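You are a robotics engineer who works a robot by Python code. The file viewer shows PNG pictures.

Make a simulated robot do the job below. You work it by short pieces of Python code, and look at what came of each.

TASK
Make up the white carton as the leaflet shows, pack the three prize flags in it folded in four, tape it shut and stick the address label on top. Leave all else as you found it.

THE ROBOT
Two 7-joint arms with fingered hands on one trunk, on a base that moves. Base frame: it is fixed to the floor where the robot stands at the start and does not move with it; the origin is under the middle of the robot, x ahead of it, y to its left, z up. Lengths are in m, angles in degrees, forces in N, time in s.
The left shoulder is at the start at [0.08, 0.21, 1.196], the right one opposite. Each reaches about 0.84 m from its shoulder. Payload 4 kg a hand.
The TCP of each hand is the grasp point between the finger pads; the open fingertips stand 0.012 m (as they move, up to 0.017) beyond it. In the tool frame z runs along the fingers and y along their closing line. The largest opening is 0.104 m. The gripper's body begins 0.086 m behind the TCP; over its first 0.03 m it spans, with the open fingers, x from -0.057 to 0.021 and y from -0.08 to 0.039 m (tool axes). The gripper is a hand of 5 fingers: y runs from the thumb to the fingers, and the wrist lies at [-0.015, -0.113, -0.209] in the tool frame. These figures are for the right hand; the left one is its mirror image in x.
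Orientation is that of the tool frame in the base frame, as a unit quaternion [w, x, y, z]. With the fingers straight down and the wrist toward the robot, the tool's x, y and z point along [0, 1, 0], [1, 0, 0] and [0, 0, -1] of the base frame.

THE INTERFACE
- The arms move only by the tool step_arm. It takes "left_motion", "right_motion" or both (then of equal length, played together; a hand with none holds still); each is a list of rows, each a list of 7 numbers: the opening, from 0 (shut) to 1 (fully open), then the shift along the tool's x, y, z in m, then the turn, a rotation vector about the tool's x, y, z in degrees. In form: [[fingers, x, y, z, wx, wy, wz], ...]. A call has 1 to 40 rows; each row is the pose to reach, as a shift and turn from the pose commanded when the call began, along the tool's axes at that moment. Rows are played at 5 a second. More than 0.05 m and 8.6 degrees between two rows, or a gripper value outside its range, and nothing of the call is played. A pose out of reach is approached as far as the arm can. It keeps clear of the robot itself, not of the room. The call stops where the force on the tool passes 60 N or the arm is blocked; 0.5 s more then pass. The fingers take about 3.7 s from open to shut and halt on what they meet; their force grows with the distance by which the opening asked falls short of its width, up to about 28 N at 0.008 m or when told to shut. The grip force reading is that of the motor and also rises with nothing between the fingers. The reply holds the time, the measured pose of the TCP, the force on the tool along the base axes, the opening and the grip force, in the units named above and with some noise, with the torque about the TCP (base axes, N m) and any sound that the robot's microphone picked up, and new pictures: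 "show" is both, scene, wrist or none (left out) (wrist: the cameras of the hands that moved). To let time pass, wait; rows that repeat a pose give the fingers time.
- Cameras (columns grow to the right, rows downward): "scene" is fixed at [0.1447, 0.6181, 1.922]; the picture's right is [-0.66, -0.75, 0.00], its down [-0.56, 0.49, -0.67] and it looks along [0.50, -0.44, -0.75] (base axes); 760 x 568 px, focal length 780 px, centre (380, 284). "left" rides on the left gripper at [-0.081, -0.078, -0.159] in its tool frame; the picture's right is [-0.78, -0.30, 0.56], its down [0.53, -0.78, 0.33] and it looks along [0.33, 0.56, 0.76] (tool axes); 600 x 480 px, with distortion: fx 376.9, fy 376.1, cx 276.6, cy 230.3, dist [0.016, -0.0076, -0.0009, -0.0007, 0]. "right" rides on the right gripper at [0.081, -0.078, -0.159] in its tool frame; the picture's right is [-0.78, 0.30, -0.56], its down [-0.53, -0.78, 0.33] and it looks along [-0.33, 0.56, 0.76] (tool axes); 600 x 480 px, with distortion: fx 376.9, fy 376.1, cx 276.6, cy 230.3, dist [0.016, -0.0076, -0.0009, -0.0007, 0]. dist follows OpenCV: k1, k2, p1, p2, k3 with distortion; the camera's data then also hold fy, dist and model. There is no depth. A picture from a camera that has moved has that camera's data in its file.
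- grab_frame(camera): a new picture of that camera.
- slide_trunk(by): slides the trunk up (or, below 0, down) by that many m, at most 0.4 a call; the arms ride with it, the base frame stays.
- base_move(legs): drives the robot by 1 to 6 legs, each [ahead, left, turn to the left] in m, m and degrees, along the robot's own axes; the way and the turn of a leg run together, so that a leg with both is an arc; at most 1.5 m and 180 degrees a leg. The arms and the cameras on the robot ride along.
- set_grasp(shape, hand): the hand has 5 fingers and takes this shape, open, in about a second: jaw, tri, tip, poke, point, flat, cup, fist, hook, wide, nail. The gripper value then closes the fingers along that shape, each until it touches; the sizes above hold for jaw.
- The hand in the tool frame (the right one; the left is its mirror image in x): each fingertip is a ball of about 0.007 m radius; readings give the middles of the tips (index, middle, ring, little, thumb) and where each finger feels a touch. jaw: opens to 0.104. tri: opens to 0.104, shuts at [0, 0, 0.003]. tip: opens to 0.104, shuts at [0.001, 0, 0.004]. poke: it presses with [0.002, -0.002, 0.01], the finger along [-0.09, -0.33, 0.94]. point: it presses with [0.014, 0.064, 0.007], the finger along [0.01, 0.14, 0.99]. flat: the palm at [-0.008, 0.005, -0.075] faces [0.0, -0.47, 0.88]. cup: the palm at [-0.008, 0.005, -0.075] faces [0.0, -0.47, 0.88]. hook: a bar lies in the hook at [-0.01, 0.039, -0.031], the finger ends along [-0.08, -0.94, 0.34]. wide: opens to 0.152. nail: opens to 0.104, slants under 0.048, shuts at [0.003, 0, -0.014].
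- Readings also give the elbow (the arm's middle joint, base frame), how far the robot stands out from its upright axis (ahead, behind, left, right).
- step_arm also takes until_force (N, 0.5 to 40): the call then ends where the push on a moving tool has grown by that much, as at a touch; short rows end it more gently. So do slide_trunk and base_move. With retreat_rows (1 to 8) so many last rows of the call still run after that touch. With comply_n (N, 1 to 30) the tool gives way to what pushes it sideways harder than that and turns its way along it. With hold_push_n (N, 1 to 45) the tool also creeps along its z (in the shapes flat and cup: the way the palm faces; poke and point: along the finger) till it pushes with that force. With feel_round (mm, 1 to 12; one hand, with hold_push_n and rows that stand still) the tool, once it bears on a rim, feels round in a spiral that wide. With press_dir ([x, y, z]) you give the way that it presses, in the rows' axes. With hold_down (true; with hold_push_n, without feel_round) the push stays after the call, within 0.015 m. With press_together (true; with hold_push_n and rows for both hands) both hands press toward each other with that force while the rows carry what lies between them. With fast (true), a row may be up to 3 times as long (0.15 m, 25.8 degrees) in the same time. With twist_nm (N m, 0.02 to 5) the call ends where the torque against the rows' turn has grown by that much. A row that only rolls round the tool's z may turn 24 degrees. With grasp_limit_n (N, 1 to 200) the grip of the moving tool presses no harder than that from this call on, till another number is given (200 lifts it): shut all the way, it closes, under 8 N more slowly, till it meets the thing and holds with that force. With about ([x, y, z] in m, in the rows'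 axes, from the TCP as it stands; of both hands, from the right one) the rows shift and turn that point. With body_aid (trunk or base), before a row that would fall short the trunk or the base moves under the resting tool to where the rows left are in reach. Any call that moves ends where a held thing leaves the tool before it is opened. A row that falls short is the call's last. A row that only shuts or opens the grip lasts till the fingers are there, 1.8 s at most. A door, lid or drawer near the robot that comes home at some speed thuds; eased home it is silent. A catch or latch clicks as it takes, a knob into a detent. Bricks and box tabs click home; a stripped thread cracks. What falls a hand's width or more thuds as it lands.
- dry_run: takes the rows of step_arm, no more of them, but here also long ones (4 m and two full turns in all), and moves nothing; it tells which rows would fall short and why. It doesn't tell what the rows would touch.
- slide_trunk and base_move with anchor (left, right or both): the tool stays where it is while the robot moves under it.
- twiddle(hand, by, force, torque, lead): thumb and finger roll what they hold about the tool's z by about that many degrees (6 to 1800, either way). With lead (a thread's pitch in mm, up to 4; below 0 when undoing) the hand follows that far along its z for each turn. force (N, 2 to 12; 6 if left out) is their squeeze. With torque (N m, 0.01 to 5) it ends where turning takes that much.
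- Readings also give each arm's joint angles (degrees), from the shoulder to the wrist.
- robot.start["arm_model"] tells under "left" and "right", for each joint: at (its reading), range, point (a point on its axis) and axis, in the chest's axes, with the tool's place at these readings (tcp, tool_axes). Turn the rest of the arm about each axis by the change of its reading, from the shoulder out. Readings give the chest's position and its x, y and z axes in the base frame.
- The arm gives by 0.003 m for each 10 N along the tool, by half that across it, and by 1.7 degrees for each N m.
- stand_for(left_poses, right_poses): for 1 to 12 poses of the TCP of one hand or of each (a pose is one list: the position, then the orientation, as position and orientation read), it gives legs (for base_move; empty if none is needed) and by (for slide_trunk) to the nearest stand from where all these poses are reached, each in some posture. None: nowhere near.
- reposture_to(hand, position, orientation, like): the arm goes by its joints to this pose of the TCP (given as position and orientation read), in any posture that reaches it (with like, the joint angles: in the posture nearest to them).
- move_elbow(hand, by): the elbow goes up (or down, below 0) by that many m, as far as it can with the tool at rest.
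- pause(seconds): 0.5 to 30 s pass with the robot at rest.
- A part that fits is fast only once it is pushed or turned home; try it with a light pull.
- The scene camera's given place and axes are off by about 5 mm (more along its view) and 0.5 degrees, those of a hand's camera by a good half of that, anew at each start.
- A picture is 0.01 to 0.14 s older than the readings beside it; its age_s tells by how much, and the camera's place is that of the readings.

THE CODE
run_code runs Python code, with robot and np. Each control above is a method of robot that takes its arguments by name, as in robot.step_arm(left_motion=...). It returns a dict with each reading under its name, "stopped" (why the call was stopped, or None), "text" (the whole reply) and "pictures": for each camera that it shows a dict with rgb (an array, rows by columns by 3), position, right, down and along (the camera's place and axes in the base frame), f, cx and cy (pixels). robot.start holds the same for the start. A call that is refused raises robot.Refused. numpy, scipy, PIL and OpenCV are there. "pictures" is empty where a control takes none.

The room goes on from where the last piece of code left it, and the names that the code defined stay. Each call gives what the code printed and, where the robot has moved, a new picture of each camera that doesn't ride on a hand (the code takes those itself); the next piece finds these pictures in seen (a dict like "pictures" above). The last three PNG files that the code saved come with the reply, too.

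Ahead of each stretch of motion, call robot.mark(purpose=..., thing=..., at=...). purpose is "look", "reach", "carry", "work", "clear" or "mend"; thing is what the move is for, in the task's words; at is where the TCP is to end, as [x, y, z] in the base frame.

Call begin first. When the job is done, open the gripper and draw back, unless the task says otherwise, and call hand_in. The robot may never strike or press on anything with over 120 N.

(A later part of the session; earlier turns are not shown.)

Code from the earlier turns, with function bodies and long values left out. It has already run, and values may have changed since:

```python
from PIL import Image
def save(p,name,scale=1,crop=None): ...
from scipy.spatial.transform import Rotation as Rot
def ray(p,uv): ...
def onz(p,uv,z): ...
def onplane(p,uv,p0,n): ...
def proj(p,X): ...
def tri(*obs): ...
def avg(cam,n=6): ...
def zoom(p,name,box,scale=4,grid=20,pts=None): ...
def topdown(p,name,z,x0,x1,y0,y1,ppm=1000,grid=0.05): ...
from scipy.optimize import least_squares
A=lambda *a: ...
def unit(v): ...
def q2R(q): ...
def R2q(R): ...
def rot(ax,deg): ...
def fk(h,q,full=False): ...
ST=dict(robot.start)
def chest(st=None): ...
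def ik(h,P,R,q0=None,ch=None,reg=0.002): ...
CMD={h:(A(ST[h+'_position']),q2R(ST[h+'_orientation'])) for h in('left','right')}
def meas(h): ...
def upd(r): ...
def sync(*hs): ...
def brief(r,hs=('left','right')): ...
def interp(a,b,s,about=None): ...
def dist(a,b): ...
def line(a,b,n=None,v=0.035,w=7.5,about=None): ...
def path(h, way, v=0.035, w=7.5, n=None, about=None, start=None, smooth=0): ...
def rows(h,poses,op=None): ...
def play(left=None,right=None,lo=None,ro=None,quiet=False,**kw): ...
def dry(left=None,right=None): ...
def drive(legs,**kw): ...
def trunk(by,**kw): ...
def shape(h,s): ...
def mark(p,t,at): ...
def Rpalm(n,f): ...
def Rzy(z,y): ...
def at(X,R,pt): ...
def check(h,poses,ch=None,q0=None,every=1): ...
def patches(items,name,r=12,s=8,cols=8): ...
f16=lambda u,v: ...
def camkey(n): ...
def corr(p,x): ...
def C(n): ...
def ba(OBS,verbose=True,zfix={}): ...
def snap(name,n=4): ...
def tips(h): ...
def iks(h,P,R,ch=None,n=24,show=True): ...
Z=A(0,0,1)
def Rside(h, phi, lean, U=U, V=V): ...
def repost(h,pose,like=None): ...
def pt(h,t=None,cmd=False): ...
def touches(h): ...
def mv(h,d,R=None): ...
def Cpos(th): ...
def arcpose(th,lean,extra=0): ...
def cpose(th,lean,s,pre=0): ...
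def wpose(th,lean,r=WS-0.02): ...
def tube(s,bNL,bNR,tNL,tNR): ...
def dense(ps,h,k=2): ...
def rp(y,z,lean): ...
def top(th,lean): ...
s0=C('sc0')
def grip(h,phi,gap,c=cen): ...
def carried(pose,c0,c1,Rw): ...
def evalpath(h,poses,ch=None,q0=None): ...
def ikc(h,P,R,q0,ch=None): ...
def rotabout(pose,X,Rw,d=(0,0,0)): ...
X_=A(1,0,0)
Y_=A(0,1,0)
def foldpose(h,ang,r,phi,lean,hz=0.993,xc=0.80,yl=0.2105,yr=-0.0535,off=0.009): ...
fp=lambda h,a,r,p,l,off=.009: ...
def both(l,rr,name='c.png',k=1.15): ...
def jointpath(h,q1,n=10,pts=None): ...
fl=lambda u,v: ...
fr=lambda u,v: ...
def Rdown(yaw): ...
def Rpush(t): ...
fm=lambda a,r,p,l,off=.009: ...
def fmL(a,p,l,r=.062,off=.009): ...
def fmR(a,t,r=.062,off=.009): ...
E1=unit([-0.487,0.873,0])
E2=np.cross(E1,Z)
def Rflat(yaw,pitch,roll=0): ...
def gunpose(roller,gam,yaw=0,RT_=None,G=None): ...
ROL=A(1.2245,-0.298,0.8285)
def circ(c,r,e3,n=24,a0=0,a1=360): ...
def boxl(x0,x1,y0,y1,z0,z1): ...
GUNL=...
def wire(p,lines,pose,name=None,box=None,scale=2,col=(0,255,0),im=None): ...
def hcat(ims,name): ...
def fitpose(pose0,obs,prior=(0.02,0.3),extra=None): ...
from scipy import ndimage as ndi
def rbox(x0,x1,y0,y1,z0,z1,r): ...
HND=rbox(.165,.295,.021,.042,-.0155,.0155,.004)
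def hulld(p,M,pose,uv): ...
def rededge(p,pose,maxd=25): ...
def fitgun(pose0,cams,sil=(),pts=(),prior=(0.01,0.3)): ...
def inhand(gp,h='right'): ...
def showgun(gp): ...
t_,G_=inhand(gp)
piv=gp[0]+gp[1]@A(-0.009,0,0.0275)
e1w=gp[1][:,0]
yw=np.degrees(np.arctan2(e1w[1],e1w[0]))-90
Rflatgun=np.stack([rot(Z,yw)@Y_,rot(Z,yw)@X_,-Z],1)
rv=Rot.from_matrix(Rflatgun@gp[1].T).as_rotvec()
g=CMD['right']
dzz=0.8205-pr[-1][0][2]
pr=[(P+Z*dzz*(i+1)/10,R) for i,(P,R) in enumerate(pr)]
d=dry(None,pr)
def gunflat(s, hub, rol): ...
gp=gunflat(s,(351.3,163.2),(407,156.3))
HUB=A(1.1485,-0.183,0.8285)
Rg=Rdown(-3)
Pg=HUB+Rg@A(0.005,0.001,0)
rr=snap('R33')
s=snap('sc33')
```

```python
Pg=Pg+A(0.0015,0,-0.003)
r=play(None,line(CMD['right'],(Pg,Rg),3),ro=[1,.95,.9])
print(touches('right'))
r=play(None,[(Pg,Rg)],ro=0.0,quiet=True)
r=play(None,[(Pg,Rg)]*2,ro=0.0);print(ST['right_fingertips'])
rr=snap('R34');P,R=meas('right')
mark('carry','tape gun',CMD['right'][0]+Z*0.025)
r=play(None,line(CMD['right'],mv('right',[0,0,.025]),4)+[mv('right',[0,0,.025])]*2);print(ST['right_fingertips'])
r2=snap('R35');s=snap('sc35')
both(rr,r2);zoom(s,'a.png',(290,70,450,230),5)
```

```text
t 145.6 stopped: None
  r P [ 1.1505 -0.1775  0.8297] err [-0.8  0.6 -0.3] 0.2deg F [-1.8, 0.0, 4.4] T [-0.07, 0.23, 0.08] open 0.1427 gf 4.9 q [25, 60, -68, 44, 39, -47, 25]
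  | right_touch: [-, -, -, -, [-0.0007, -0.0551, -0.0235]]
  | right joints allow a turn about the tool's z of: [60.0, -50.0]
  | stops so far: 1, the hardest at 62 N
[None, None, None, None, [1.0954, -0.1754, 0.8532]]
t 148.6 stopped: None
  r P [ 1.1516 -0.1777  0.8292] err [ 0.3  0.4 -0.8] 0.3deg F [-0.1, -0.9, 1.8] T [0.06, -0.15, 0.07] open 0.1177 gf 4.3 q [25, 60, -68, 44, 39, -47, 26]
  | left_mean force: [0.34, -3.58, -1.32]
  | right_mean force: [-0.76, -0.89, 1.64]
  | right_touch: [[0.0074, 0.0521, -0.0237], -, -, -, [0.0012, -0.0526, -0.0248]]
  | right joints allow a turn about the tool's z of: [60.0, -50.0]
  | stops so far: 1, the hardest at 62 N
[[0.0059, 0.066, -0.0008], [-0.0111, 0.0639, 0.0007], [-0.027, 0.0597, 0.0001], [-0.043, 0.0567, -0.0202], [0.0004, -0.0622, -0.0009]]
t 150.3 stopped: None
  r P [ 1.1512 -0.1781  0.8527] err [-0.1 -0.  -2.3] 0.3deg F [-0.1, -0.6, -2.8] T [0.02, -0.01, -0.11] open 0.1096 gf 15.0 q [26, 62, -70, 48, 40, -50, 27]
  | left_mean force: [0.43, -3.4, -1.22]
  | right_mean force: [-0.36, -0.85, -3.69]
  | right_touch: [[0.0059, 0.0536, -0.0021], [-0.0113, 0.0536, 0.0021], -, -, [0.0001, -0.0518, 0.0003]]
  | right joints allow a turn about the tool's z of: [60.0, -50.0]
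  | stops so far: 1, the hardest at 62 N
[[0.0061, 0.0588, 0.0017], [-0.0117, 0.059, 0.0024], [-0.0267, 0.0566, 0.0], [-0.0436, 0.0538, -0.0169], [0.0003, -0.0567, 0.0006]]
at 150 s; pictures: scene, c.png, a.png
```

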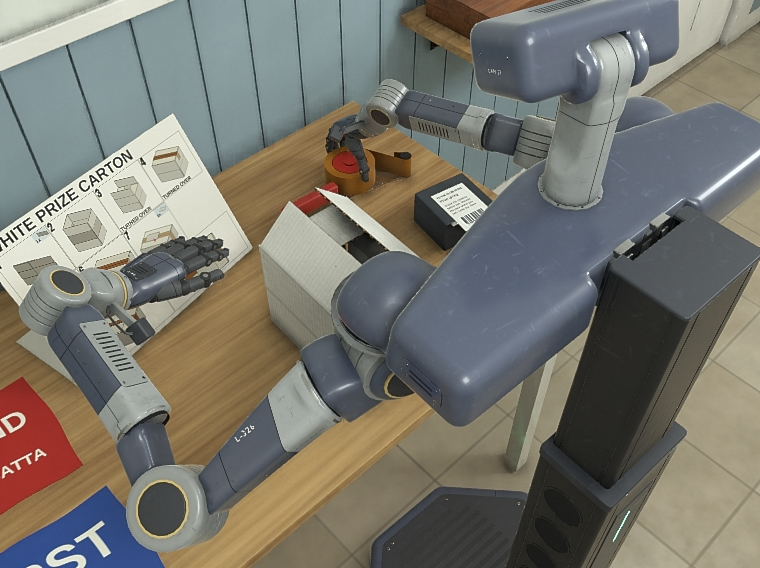

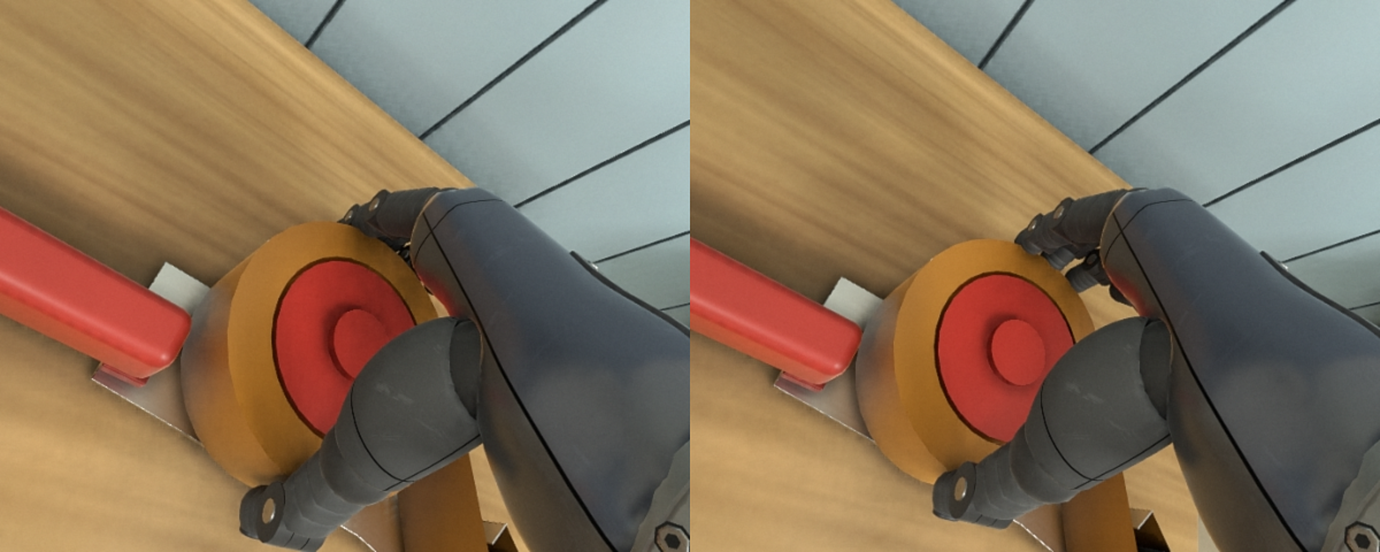

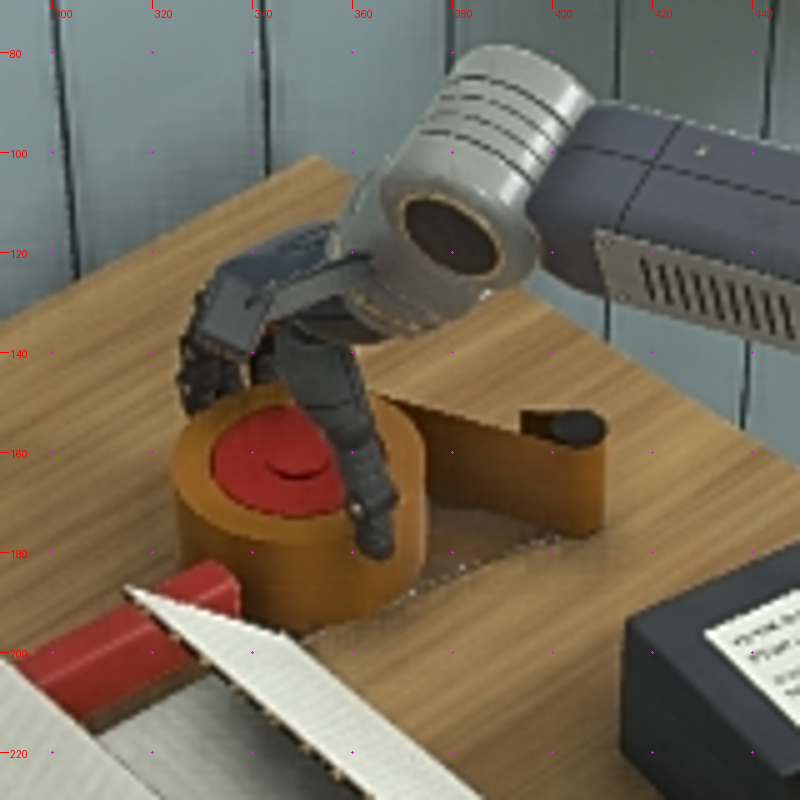

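```python
s0=C('sc0')
print('printer base',[onz(s0,uv,.8).round(3) for uv in[(413.7,219.5),(444.5,250),(490,228)]],'top',[onz(s0,uv,.872).round(3) for uv in[(414.5,192.5),(461,173),(494,203.5),(446,224)]])
def hubpose(x,y,psi,z=0.848):
    R=Rdown(psi-3);P=A(x,y,0)+R@A(0.005,0.001,0);P[2]=z;return P,R
way=[hubpose(1.135,-0.178,20),hubpose(1.112,-0.168,45),hubpose(1.085,-0.14,70),hubpose(1.05,-0.108,90),hubpose(1.03,-0.10,93)]
pr=[hubpose(1.15,-0.183,0)]+path('right',way,v=0.018,w=5.5,smooth=1,start=hubpose(1.15,-0.183,0))
d=dry(None,pr)
if 'every row' in d['text']:
    mark('carry','tape gun',[0.70,-0.10,0.848])
    r=play(None,pr);print(ST['right_fingertips'])
    rr=snap('R36');s=snap('sc36');zoom(s,'a.png',(290,90,500,270),4);save(rr,'r.png',1.2)
```

```text
printer base [array([ 0.973, -0.204,  0.8  ]), array([ 0.868, -0.191,  0.8  ]), array([ 0.852, -0.305,  0.8  ])] top [array([ 0.975, -0.206,  0.872]), array([ 0.956, -0.318,  0.872]), array([ 0.849, -0.302,  0.872]), array([ 0.87 , -0.19 ,  0.872])]
every row is in reach
right fingertips at the last pose, as now bent (base frame): [[1.019, -0.039, 0.845], [1.036, -0.038, 0.844], [1.052, -0.041, 0.847], [1.068, -0.044, 0.864], [1.025, -0.155, 0.845]]
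t 154.7 stopped: None
  r P [ 1.0284 -0.0993  0.8536] err [ 3.4 -0.3  5.6] 0.7deg F [4.9, -1.3, 11.6] T [-0.17, 0.3, 0.16] open 0.1012 gf 28.3 q [27, 61, -63, 45, 88, -78, -82]
  | right_touch: [[0.0061, 0.0523, -0.0006], [-0.0105, 0.0528, 0.0029], [-0.0264, 0.0475, 0.0017], -, [-0.0013, -0.0533, -0.0005]]
  | right joints allow a turn about the tool's z of: [210.0, -30.0]
  | stops so far: 1, the hardest at 62 N
[[0.0062, 0.0564, 0.0026], [-0.0112, 0.0569, 0.0033], [-0.0284, 0.053, 0.0015], [-0.0421, 0.0485, -0.015], [-0.0005, -0.058, 0.002]]
at 155 s; pictures: scene, a.png, r.png
```

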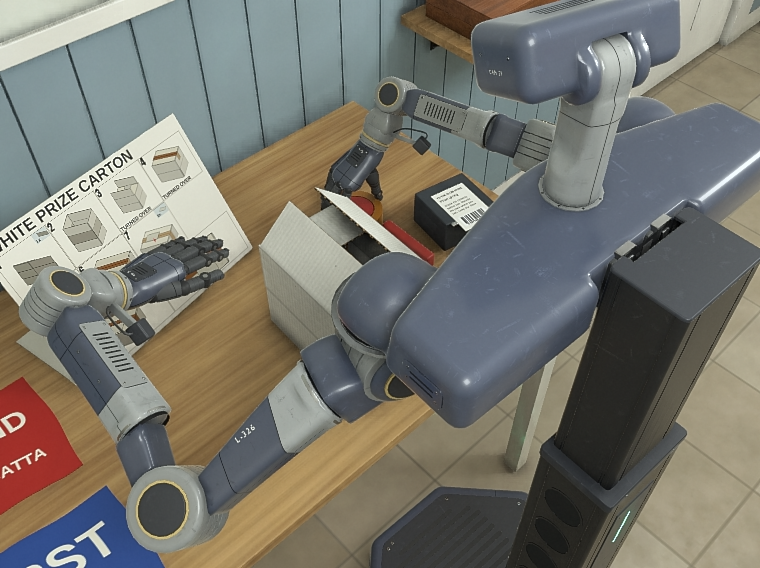

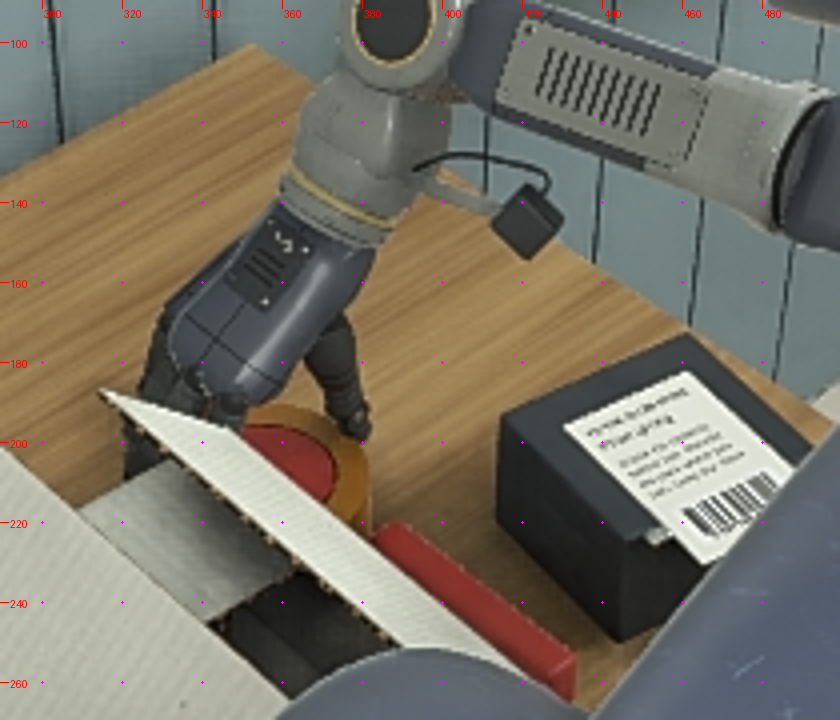

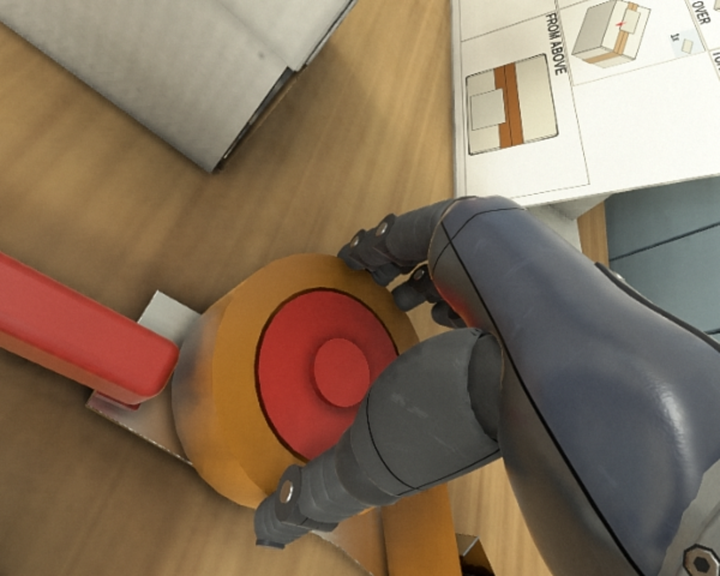

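```python
r=play(None,[hubpose(1.02,-0.10,93,0.8535)])
r=drive([[-0.15,0,0]])
rr=snap('R37');s=snap('sc37');save(rr,'r.png',1.2)
```

```text
t 155.2 stopped: None
  r P [ 1.0155 -0.0989  0.8542] err [0.5 0.1 0.7] 0.6deg F [3.2, 0.0, 1.6] T [0.0, 0.38, 0.23] open 0.1012 gf 27.6 q [29, 59, -64, 50, 87, -79, -80]
  | right_touch: [[0.0046, 0.0527, -0.0004], [-0.0112, 0.0533, 0.0044], [-0.0261, 0.0481, 0.0006], -, [0.0002, -0.0533, 0.0007]]
  | right joints allow a turn about the tool's z of: [220.0, -40.0]
  | stops so far: 1, the hardest at 62 N
t 157.2 stopped: None
  l P [0.752  0.3416 1.0162] err [0. 0. 0.] 0.0deg F [-0.4, -3.7, -0.9] T [0.45, -0.26, 0.01] open 0.0 gf 0.0 q [74, 66, -69, 82, 114, -88, -68]
  r P [ 0.8659 -0.0992  0.8542] err [0. 0. 0.] 0.0deg F [-0.4, 0.7, 3.8] T [-0.32, 0.1, -0.15] open 0.1027 gf 27.6 q [29, 59, -64, 50, 87, -79, -80]
  | right_touch: [[0.0061, 0.053, -0.0007], [-0.0109, 0.0532, 0.0042], [-0.0261, 0.0487, 0.0013], -, [0.0012, -0.0517, 0.0001]]
  | stops so far: 1, the hardest at 62 N
[0.2969, 0.0505, 0.1] [0.3016, 0.0515, 1.2247]
at 157 s; pictures: scene, r.png
```

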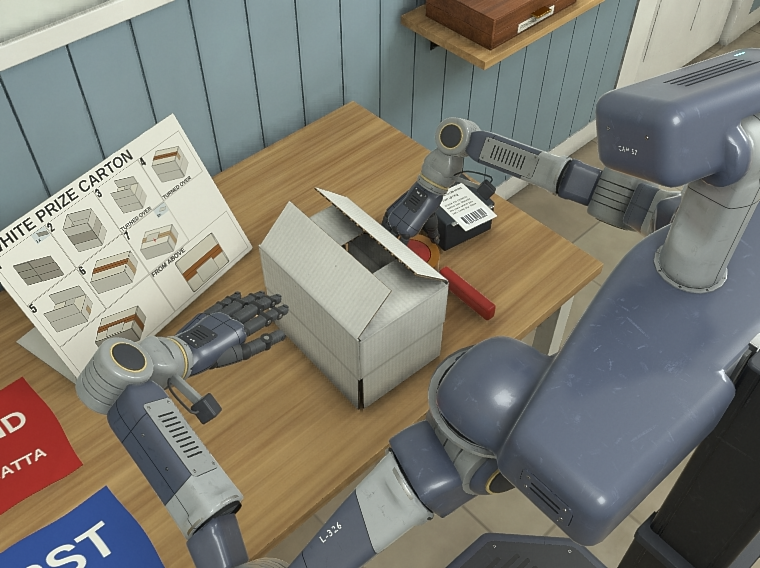

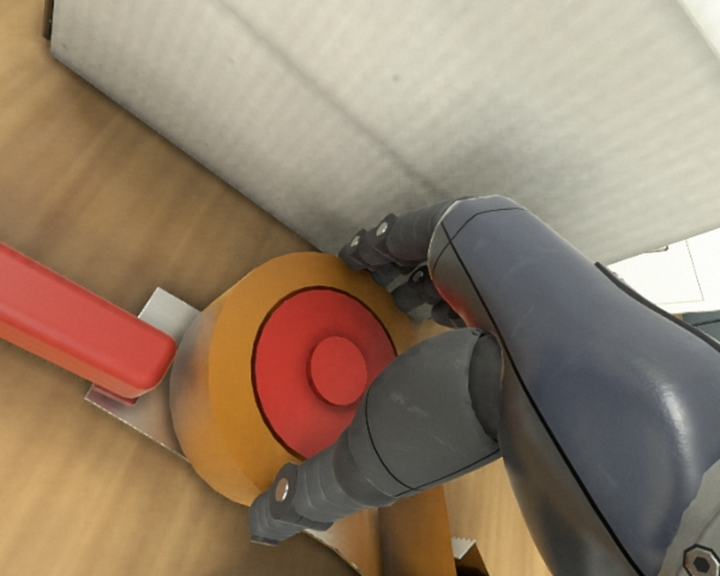

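```python
pr=path('right',[hubpose(0.76,-0.102,93,0.8535),hubpose(0.696,-0.125,93,0.8535)],v=0.022,smooth=1)
d=dry(None,pr)
if 'every row' in d['text']:
    r=play(None,pr)
    mark('clear','tape gun',pr[-1][0]+Z*0.05)
    r=play(None,[pr[-1]],ro=0.82,quiet=True)
    up=(A(0.60,-0.16,0.93),Rdown(90))
    r=play(None,path('right',[mv('right',[0,0,.04]),up],v=0.025,smooth=.6),ro=0.82)
    rr=snap('R38');s=snap('sc38');save(rr,'r.png',1.2)
```

```text
every row is in reach
right fingertips at the last pose, as now bent (base frame): [[0.686, -0.066, 0.851], [0.702, -0.067, 0.85], [0.719, -0.071, 0.853], [0.733, -0.075, 0.869], [0.69, -0.182, 0.851]]
t 159.5 stopped: None
  r P [ 0.6906 -0.1241  0.8545] err [-0.4 -0.1  1. ] 0.2deg F [1.3, -0.8, 1.8] T [-0.12, 0.28, 0.21] open 0.1018 gf 28.4 q [67, 40, -80, 96, 74, -87, -68]
  | right_touch: [[0.0057, 0.0531, 0.0], [-0.0115, 0.0525, 0.0041], [-0.0257, 0.048, 0.0009], -, [0.0003, -0.0531, 0.0011]]
  | right joints allow a turn about the tool's z of: [200.0, -150.0]
  | stops so far: 1, the hardest at 62 N
t 162.7 stopped: None
  r P [ 0.6004 -0.1606  0.9296] err [ 0.4 -0.6 -0.4] 0.3deg F [-0.1, 0.1, 0.1] T [-0.21, 0.0, -0.13] open 0.1261 gf 0.1 q [89, 44, -84, 117, 85, -98, -62]
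  | right joints allow a turn about the tool's z of: [70.0, -170.0]
  | stops so far: 1, the hardest at 62 N
at 163 s; pictures: scene, r.png
```

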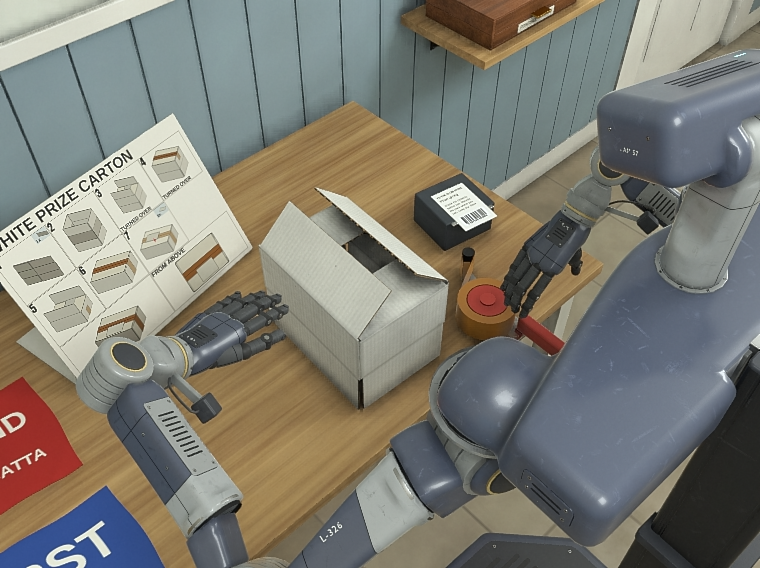

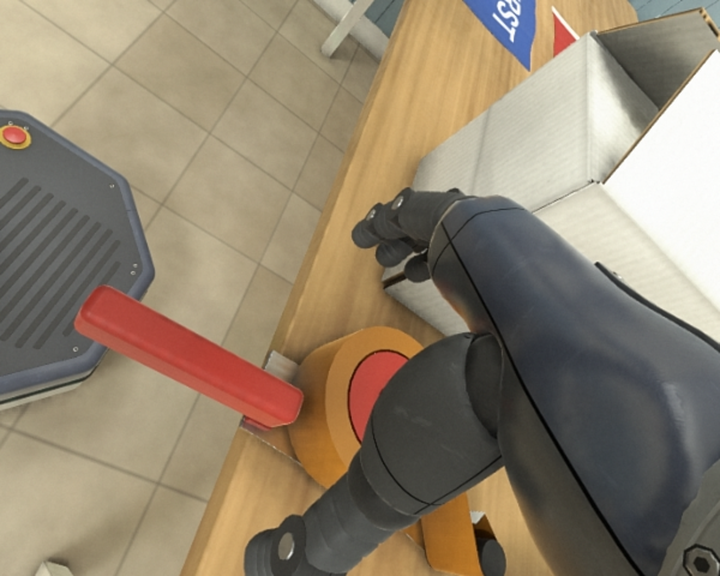

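```python
def fitflat(pose0,cams,pts=(),sil=()):
    E=[(p,rededge(p,pose0)) for p in cams]
    def P(x): return rotabout(pose0,pose0[0]+pose0[1]@A(.2,.03,0),rot(Z,np.degrees(x[2])),[x[0],x[1],0])
    def f(x):
        po=P(x);res=[]
        for p,uv in E:
            if len(uv): res+=list((hulld(p,HND,po,uv)+0.5)*min(1,6/np.sqrt(len(uv))))
        for p,uv,Xm in pts: res+=list(2*(proj(p,po[0]+po[1]@A(Xm))[0]-uv))
        return np.array(res)
    s_=least_squares(f,np.zeros(3),x_scale=0.01,loss='soft_l1',f_scale=0.7);print('rms %.2f'%np.sqrt(np.mean(s_.fun**2)));return P(s_.x)
Rg=Rdown(90);gp=(A(0.696,-0.125,0.8285)-Rg@A(.104,.06,0),Rg)
gp=fitflat(gp,[rr],pts=[(rr,(490/1.2,556/1.2),(0,0,-.026))]);print(gp)
im1=wire(s,GUNL,gp,None,(430,220,590,380),4);im2=wire(rr,GUNL,gp,None,(40,200,460,480),2)
hcat([im1,im2],'a.png')
mark('reach','tape gun',[0.56,-0.19,0.81])
shape('right','hook')
rr=snap('R39');s=snap('sc39');hcat([Image.fromarray(s['rgb']).crop((470,170,630,340)).resize((640,680),Image.BICUBIC),Image.fromarray(rr['rgb'])],'b.png')
```

```text
rms 1.14
(array([ 0.8011, -0.1839,  0.8285]), array([[-0.9999,  0.01  ,  0.    ],
       [ 0.01  ,  0.9999,  0.    ],
       [ 0.    ,  0.    , -1.    ]]))
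right hook [[0.0072, 0.0348, -0.015], [-0.0103, 0.0407, -0.0075], [-0.0283, 0.033, -0.015], [-0.047, 0.0228, -0.0291], [0.0469, 0.0502, -0.0433]] None
at 164 s; pictures: scene, a.png, b.png
```

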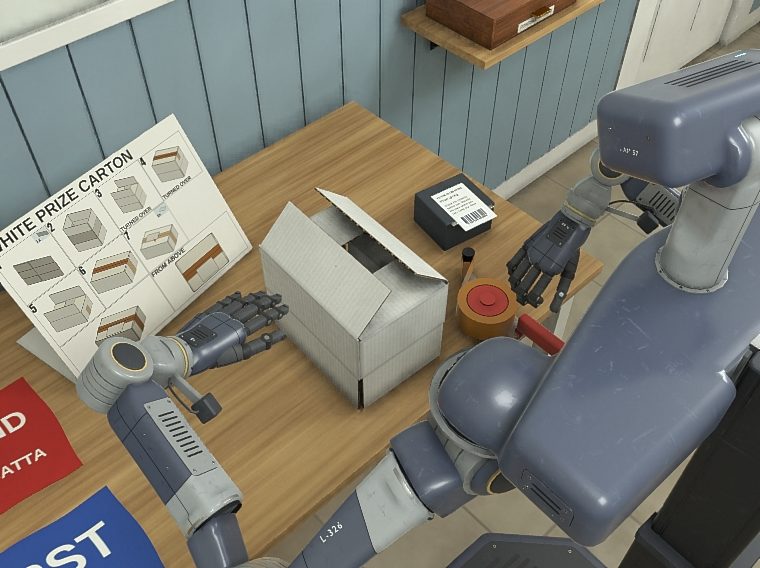

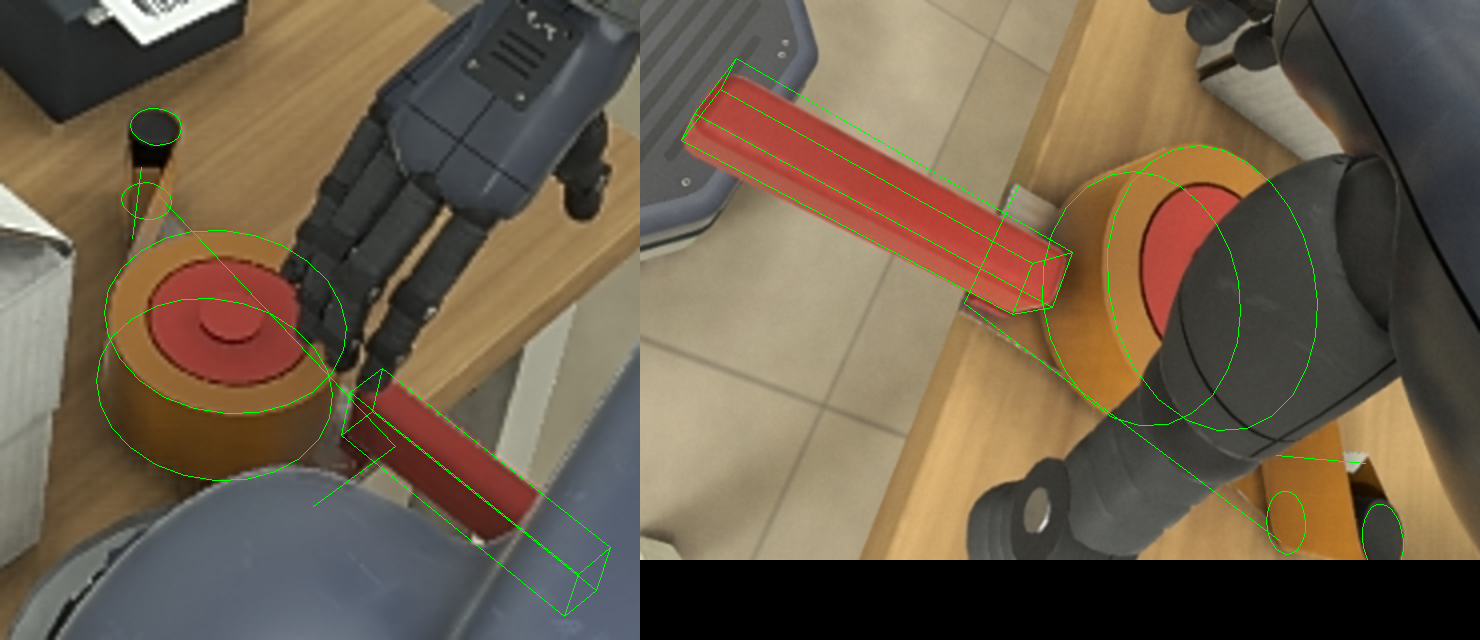

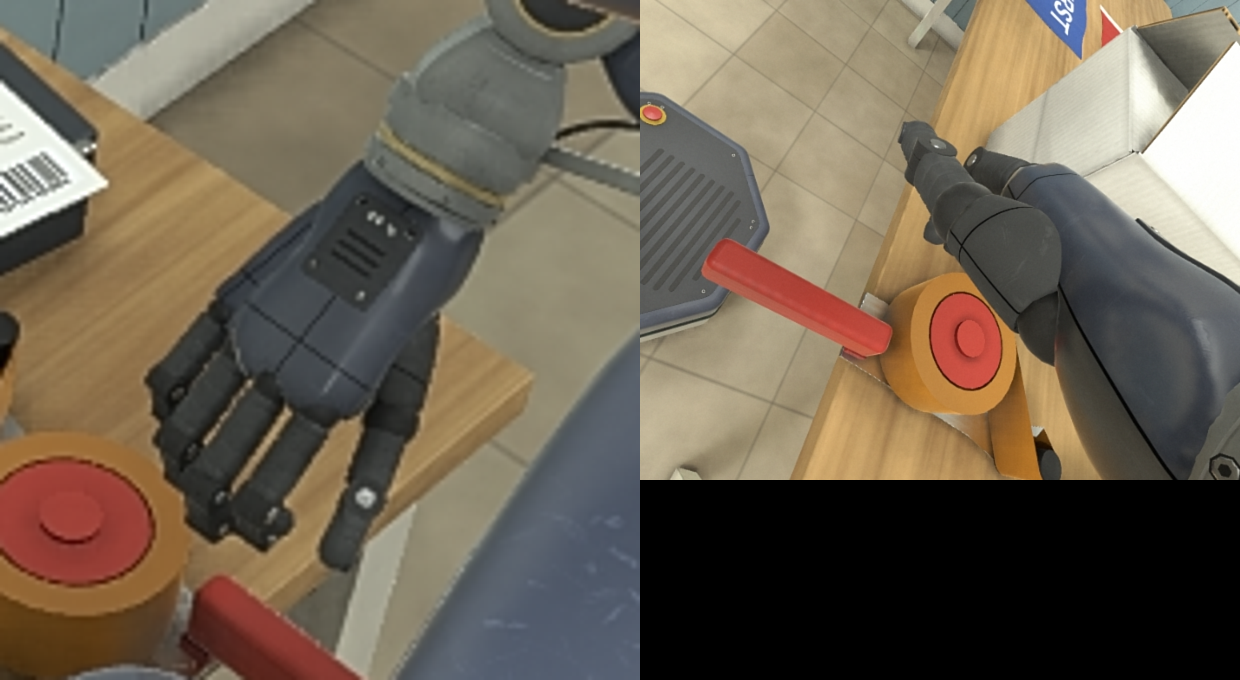

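```python
HUB=gp[0]+gp[1]@A(.104,.06,0);print(HUB)
Rg=Rdown(90);Pg=HUB+Rg@A(0.006,0.0005,0);Pg[2]=0.8465
mark('mend','tape gun',Pg)
shape('right','wide')
pr=path('right',[(Pg+Z*0.04,Rg),(Pg,Rg)],v=0.025,smooth=.7)
r=play(None,pr,ro=np.linspace(0.95,0.84,len(pr)))
print(touches('right'))
r=play(None,[(Pg,Rg)],ro=0.0)
r=play(None,[(Pg,Rg)]*5,ro=0.0);print(ST['right_fingertips'])
rr=snap('R40');wire(rr,GUNL,gp,'a.png',(40,140,560,480),2)
```

```text
[ 0.6977 -0.1229  0.8285]
right wide [[0.006, 0.0818, -0.0135], [-0.0108, 0.0806, -0.012], [-0.027, 0.0782, -0.0146], [-0.0467, 0.074, -0.0334], [0.0067, -0.079, -0.0088]] None
t 167.1 stopped: None
  r P [ 0.6913 -0.1226  0.8463] err [-0.4 -0.2 -0.2] 0.3deg F [0.2, 0.3, 1.9] T [-0.3, 0.11, 0.25] open 0.1276 gf 0.1 q [68, 41, -83, 95, 76, -84, -69]
  | right joints allow a turn about the tool's z of: [200.0, -150.0]
  | stops so far: 1, the hardest at 62 N
None
t 169.0 stopped: None
  r P [ 0.6912 -0.124   0.8481] err [-0.5 -1.6  1.6] 0.3deg F [0.5, -1.8, 5.7] T [-0.42, 0.28, 0.18] open 0.1035 gf 28.2 q [68, 42, -83, 95, 76, -84, -68]
  | left_mean force: [0.13, -3.61, -0.8]
  | right_mean force: [0.51, -0.25, 3.18]
  | right_touch: [[0.0072, 0.0521, -0.0058], [-0.0103, 0.0532, 0.0039], [-0.0251, 0.048, 0.0], -, [0.0016, -0.0535, -0.0059]]
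  | right joints allow a turn about the tool's z of: [200.0, -150.0]
  | stops so far: 1, the hardest at 62 N
t 170.3 stopped: None
  r P [ 0.6912 -0.1238  0.8482] err [-0.5 -1.4  1.7] 0.3deg F [0.4, -1.2, 5.7] T [-0.44, 0.26, 0.18] open 0.1032 gf 27.9 q [68, 42, -83, 95, 76, -84, -68]
  | left_mean force: [0.13, -3.6, -0.8]
  | right_mean force: [0.4, -1.75, 5.57]
  | right_touch: [[0.0061, 0.0517, -0.0063], [-0.0111, 0.052, 0.0049], [-0.0248, 0.0481, 0.0004], -, [0.0013, -0.0531, -0.006]]
  | right joints allow a turn about the tool's z of: [200.0, -150.0]
  | stops so far: 1, the hardest at 62 N
[[0.0062, 0.0585, 0.0027], [-0.0113, 0.0573, 0.0039], [-0.0276, 0.0517, 0.0004], [-0.0429, 0.0531, -0.0166], [0.0009, -0.06, 0.0011]]
at 170 s; pictures: scene, a.png
```

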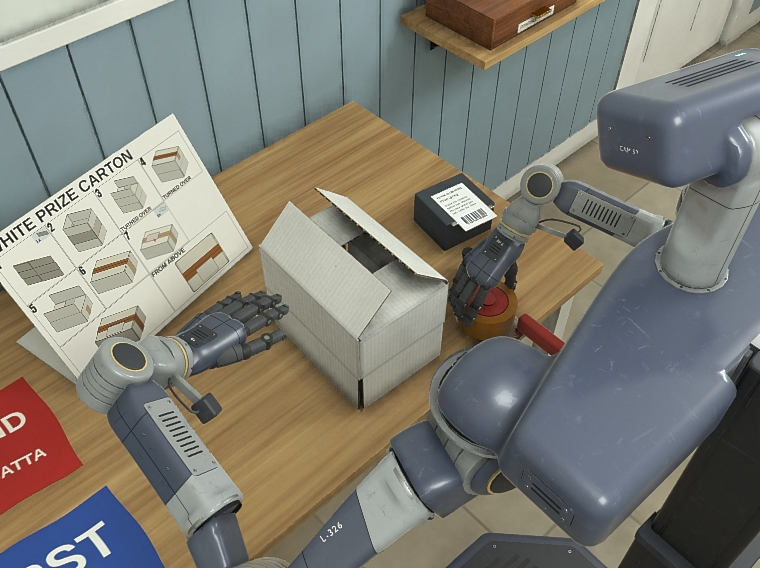

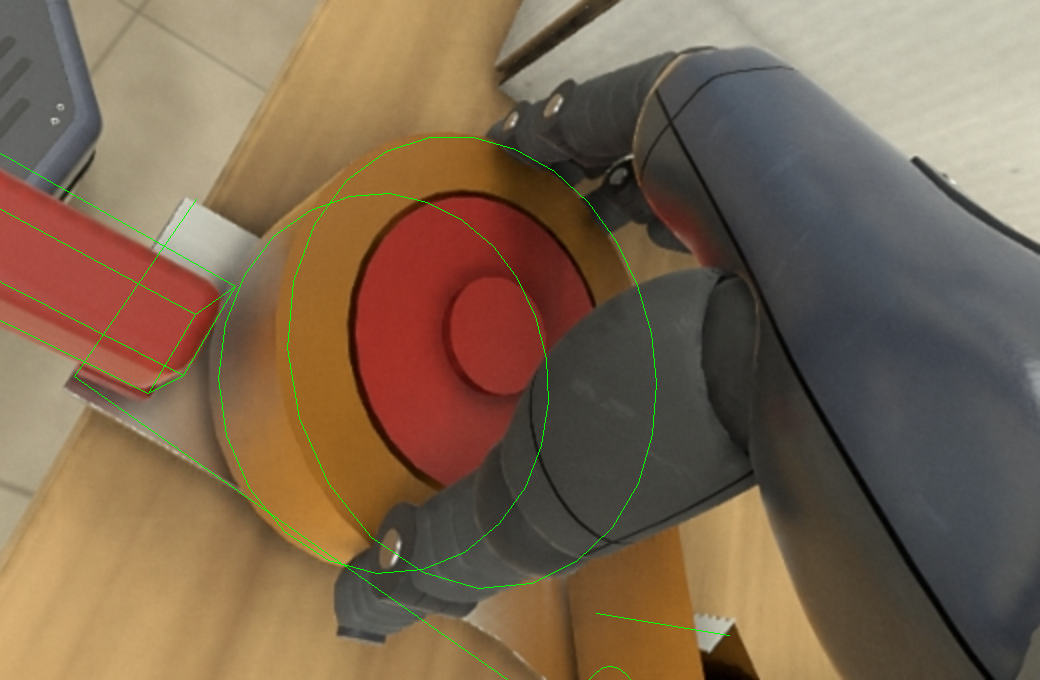

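```python
b=mv('right',[0.025,0,.022]);mark('carry','tape gun',b[0])
r=play(None,line(CMD['right'],b,4)+[b]*5);print(ST['right_fingertips'])
r2=snap('R41');both(rr,r2)
```

```text
t 172.2 stopped: None
  r P [ 0.7167 -0.1227  0.869 ] err [ 0.  -0.3  0.5] 0.3deg F [-0.8, -0.7, -6.0] T [0.02, -0.05, -0.18] open 0.1032 gf 28.0 q [61, 45, -78, 92, 79, -85, -67]
  | left_mean force: [-0.22, -3.77, 0.0]
  | right_mean force: [-0.66, -0.47, -5.96]
  | right_touch: [[0.0058, 0.0523, -0.0049], [-0.0107, 0.0521, 0.004], [-0.0252, 0.0481, 0.0012], -, [0.0002, -0.0541, -0.0048]]
  | right joints allow a turn about the tool's z of: [180.0, -140.0]
  | stops so far: 1, the hardest at 62 N
[[0.0053, 0.0585, 0.0032], [-0.0113, 0.0573, 0.0039], [-0.0274, 0.0518, 0.0015], [-0.0429, 0.0531, -0.0166], [-0.0015, -0.0609, 0.001]]
at 172 s; pictures: scene, c.png
```

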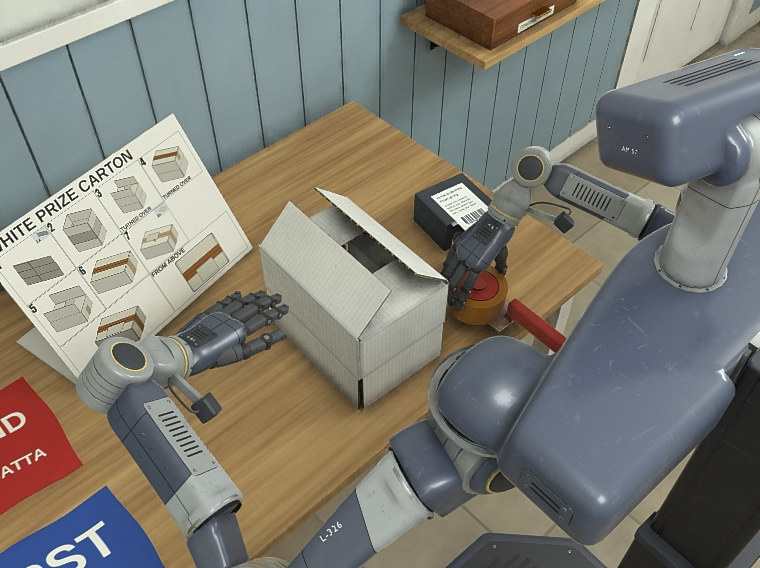

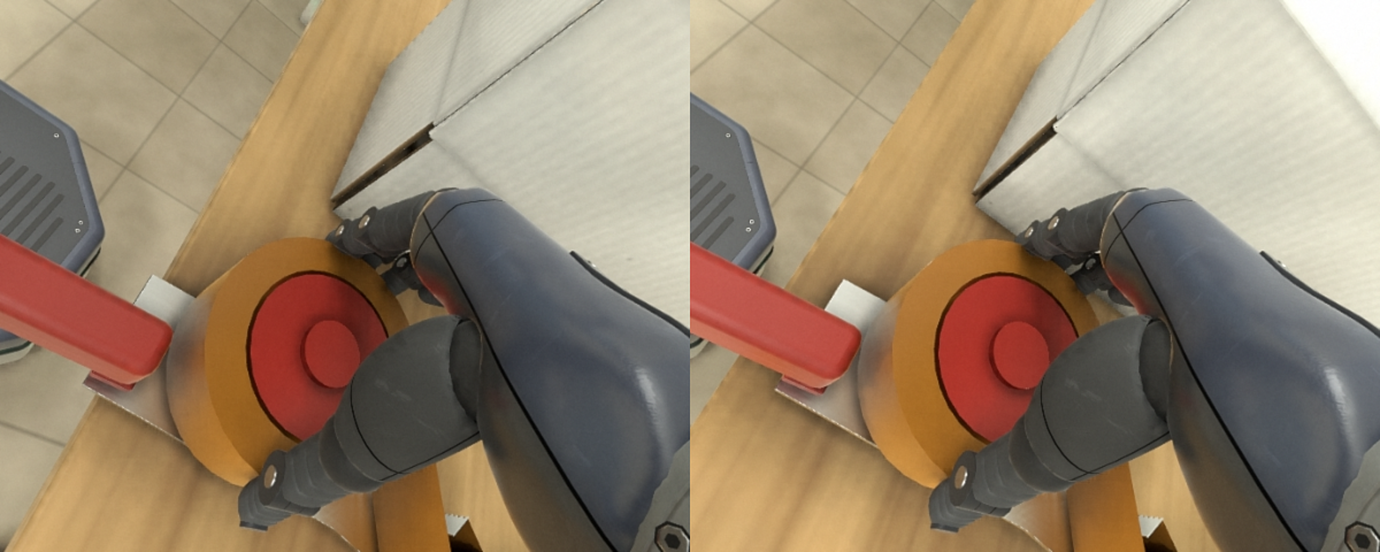

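```python
RT=A(-0.110,-0.060,0.0195);HT=A(-0.006,0,0.0195)
a=mv('right',[-0.008,0.014,0.03]);b=mv('right',[0.0,0.012,0.08])
c=gunpose([0.83,-0.095,0.93],90)
pr=path('right',[a,b,c],v=0.025,w=6.5,smooth=.7,about=HT)
allp=np.array([[P+R@(RT+A(m)) for m in[(0,0,-.026),(0,0,.026),(.295,.03,0),(.18,.07,.0275)]]+[P+R@A(-.015,-.113,-.209)] for P,R in pr]);print(allp[::3].reshape(-1,15).round(2))
d=dry(None,pr)
if 'every row' in d['text']:
    mark('carry','tape gun',c[0])
    r=play(None,pr);print(ST['right_fingertips'])
    trunk(0.06)
    rr=snap('R42');s=snap('sc42');l=snap('L42');P,R=meas('right');gp=(P+R@RT,R)
    hcat([wire(s,GUNL,gp,None,(330,60,530,280),3),wire(rr,GUNL,gp,None,None,1.3)],'a.png')
```

```text
[[ 0.82 -0.17  0.9   0.82 -0.17  0.84  0.53 -0.14  0.87  0.64 -0.1   0.84  0.73 -0.23  1.1 ]
 [ 0.83 -0.18  0.95  0.83 -0.17  0.9   0.54 -0.13  0.94  0.65 -0.1   0.91  0.74 -0.23  1.16]
 [ 0.84 -0.19  0.93  0.83 -0.18  0.89  0.57 -0.1   0.99  0.68 -0.08  0.95  0.78 -0.28  1.14]
 [ 0.85 -0.2   0.92  0.83 -0.17  0.88  0.61 -0.07  1.05  0.72 -0.06  0.98  0.8  -0.31  1.12]
 [ 0.84 -0.19  0.91  0.83 -0.16  0.88  0.67 -0.06  1.11  0.76 -0.05  1.02  0.81 -0.34  1.09]
 [ 0.84 -0.18  0.91  0.82 -0.13  0.88  0.73 -0.06  1.16  0.8  -0.05  1.06  0.81 -0.35  1.06]
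 [ 0.83 -0.15  0.91  0.82 -0.1   0.9   0.79 -0.07  1.2   0.85 -0.06  1.09  0.8  -0.34  1.04]
 [ 0.83 -0.12  0.93  0.83 -0.07  0.93  0.86 -0.1   1.23  0.9  -0.07  1.11  0.78 -0.32  1.03]]
every row is in reach
right fingertips at the last pose, as now bent (base frame): [[0.948, -0.111, 1.046], [0.947, -0.11, 1.029], [0.942, -0.113, 1.013], [0.943, -0.131, 0.997], [0.829, -0.114, 1.039]]
t 177.0 stopped: None
  r P [ 0.8901 -0.1156  1.0397] err [ 0.1 -1.1 -0.3] 0.3deg F [-1.4, -6.8, -1.5] T [-0.79, 0.07, 0.25] open 0.1009 gf 27.8 q [51, 38, -50, 68, 116, -58, 5]
  | right_touch: [[0.006, 0.051, -0.0038], [-0.0127, 0.0501, 0.0051], [-0.0262, 0.0475, 0.0018], -, [-0.0001, -0.0541, -0.0054]]
  | right joints allow a turn about the tool's z of: [120.0, -70.0]
  | stops so far: 1, the hardest at 62 N
[[0.0041, 0.0573, 0.0027], [-0.011, 0.0557, 0.004], [-0.0277, 0.051, 0.0014], [-0.0429, 0.0531, -0.0166], [-0.0006, -0.0623, 0.0008]]
t 178.3 stopped: None
  l P [0.7524 0.3411 1.0755] err [0. 0. 0.] 0.0deg F [0.0, -1.4, -0.5] T [0.02, -0.05, -0.08] open 0.0 gf 0.1 q [74, 65, -69, 82, 113, -88, -68]
  r P [ 0.8904 -0.115   1.0989] err [0. 0. 0.] 0.0deg F [-0.8, -6.0, -1.4] T [-0.67, 0.12, 0.32] open 0.1009 gf 27.5 q [51, 38, -51, 68, 116, -58, 5]
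  | right_touch: [[0.0058, 0.0504, -0.0041], [-0.0125, 0.0516, 0.0042], [-0.0261, 0.0467, 0.0017], -, [0.0013, -0.0543, -0.0047]]
  | stops so far: 1, the hardest at 62 N
[0.3024, 0.051, 1.2849]
at 178 s; pictures: scene, a.png
```

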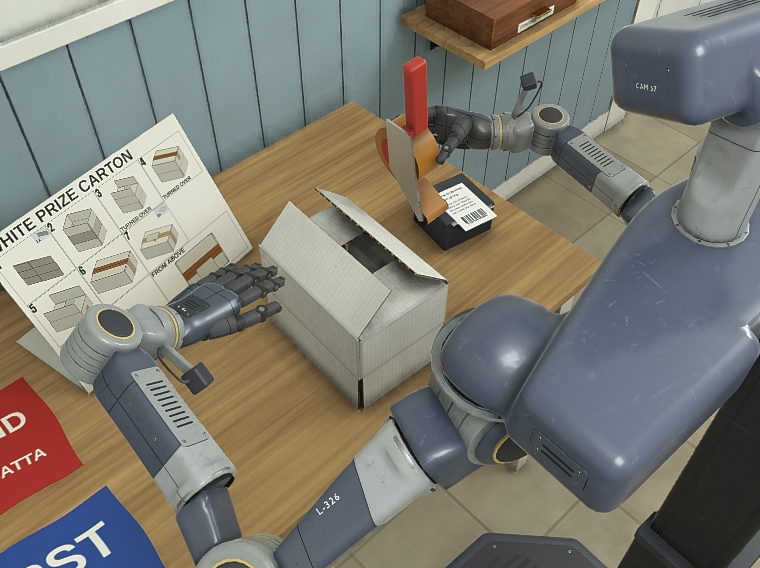

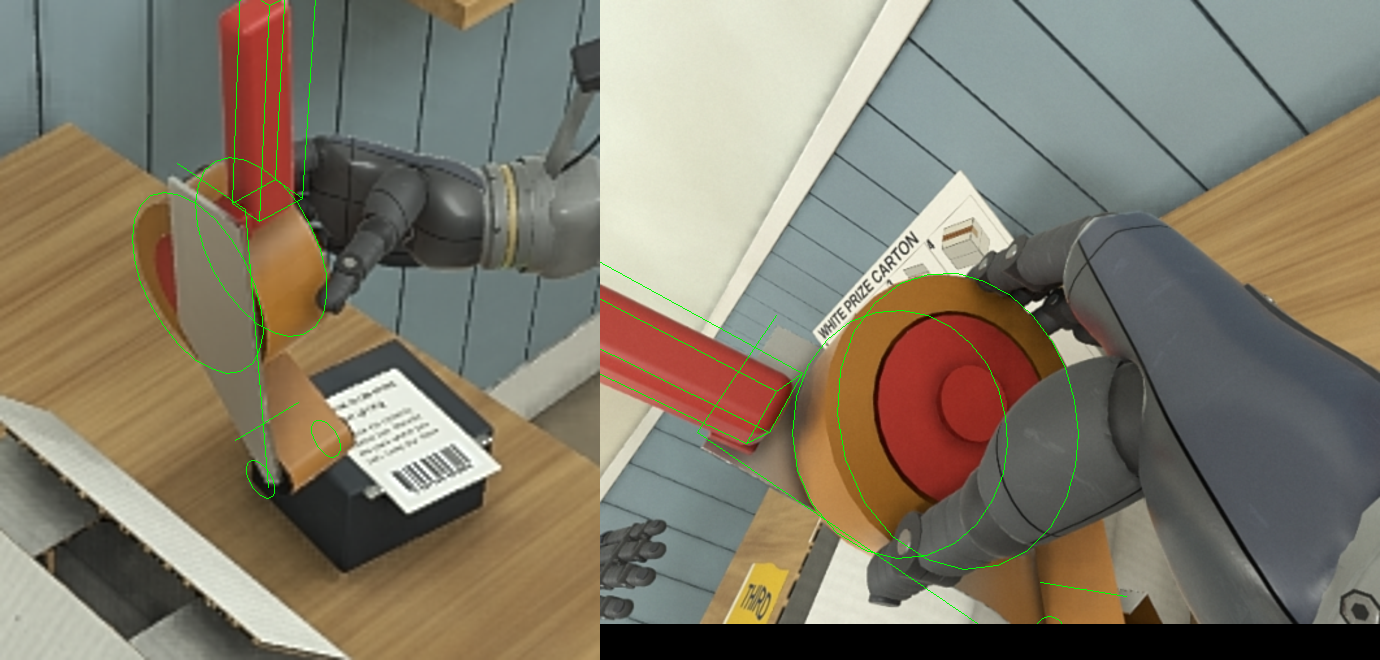

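```python
zoom(s,'a.png',(365,45,475,235),5,10);zoom(l,'b.png',(100,0,400,200),4,20)
def hubedge(p,pose):
    # outline of the red hub (dark groove outside it)
    im=p['rgb'].astype(float);r,g,b=im[...,0],im[...,1],im[...,2]
    m=(r>60)&(g<0.5*r)&(np.abs(g-b)<0.14*r+4);lab,n=ndi.label(m)
    c=proj(p,pose[0]+pose[1]@A(.125,.065,-.024))[0].round().astype(int);m=ndi.binary_fill_holes(lab==lab[c[1],c[0]])
    dark=ndi.binary_dilation((im.max(2)<130)&(im.max(2)-im.min(2)<16)&(im.max(2)>35),iterations=3)
    return np.argwhere(m&~ndi.binary_erosion(m,border_value=1)&~dark)[:,::-1].astype(float)
# radius of the hub from the picture at rest (R33)
p=C('R33');g33=gunflat(C('sc32'),(351.3,163.2),(407,156.3));uv=hubedge(p,g33);W=np.array([onz(p,u,.8535) for u in uv])
f=least_squares(lambda x:np.linalg.norm(W[:,:2]-x[:2],axis=1)-x[2],[1.15,-.18,.037],loss='soft_l1',f_scale=.0005);print(f.x,np.std(f.fun))
```

```text
len 0.11997741629922917 yaw 88.72018163786923
[ 1.1486 -0.1818  0.0359] 0.00026618450886936834
at 178 s; pictures: a.png, b.png
```

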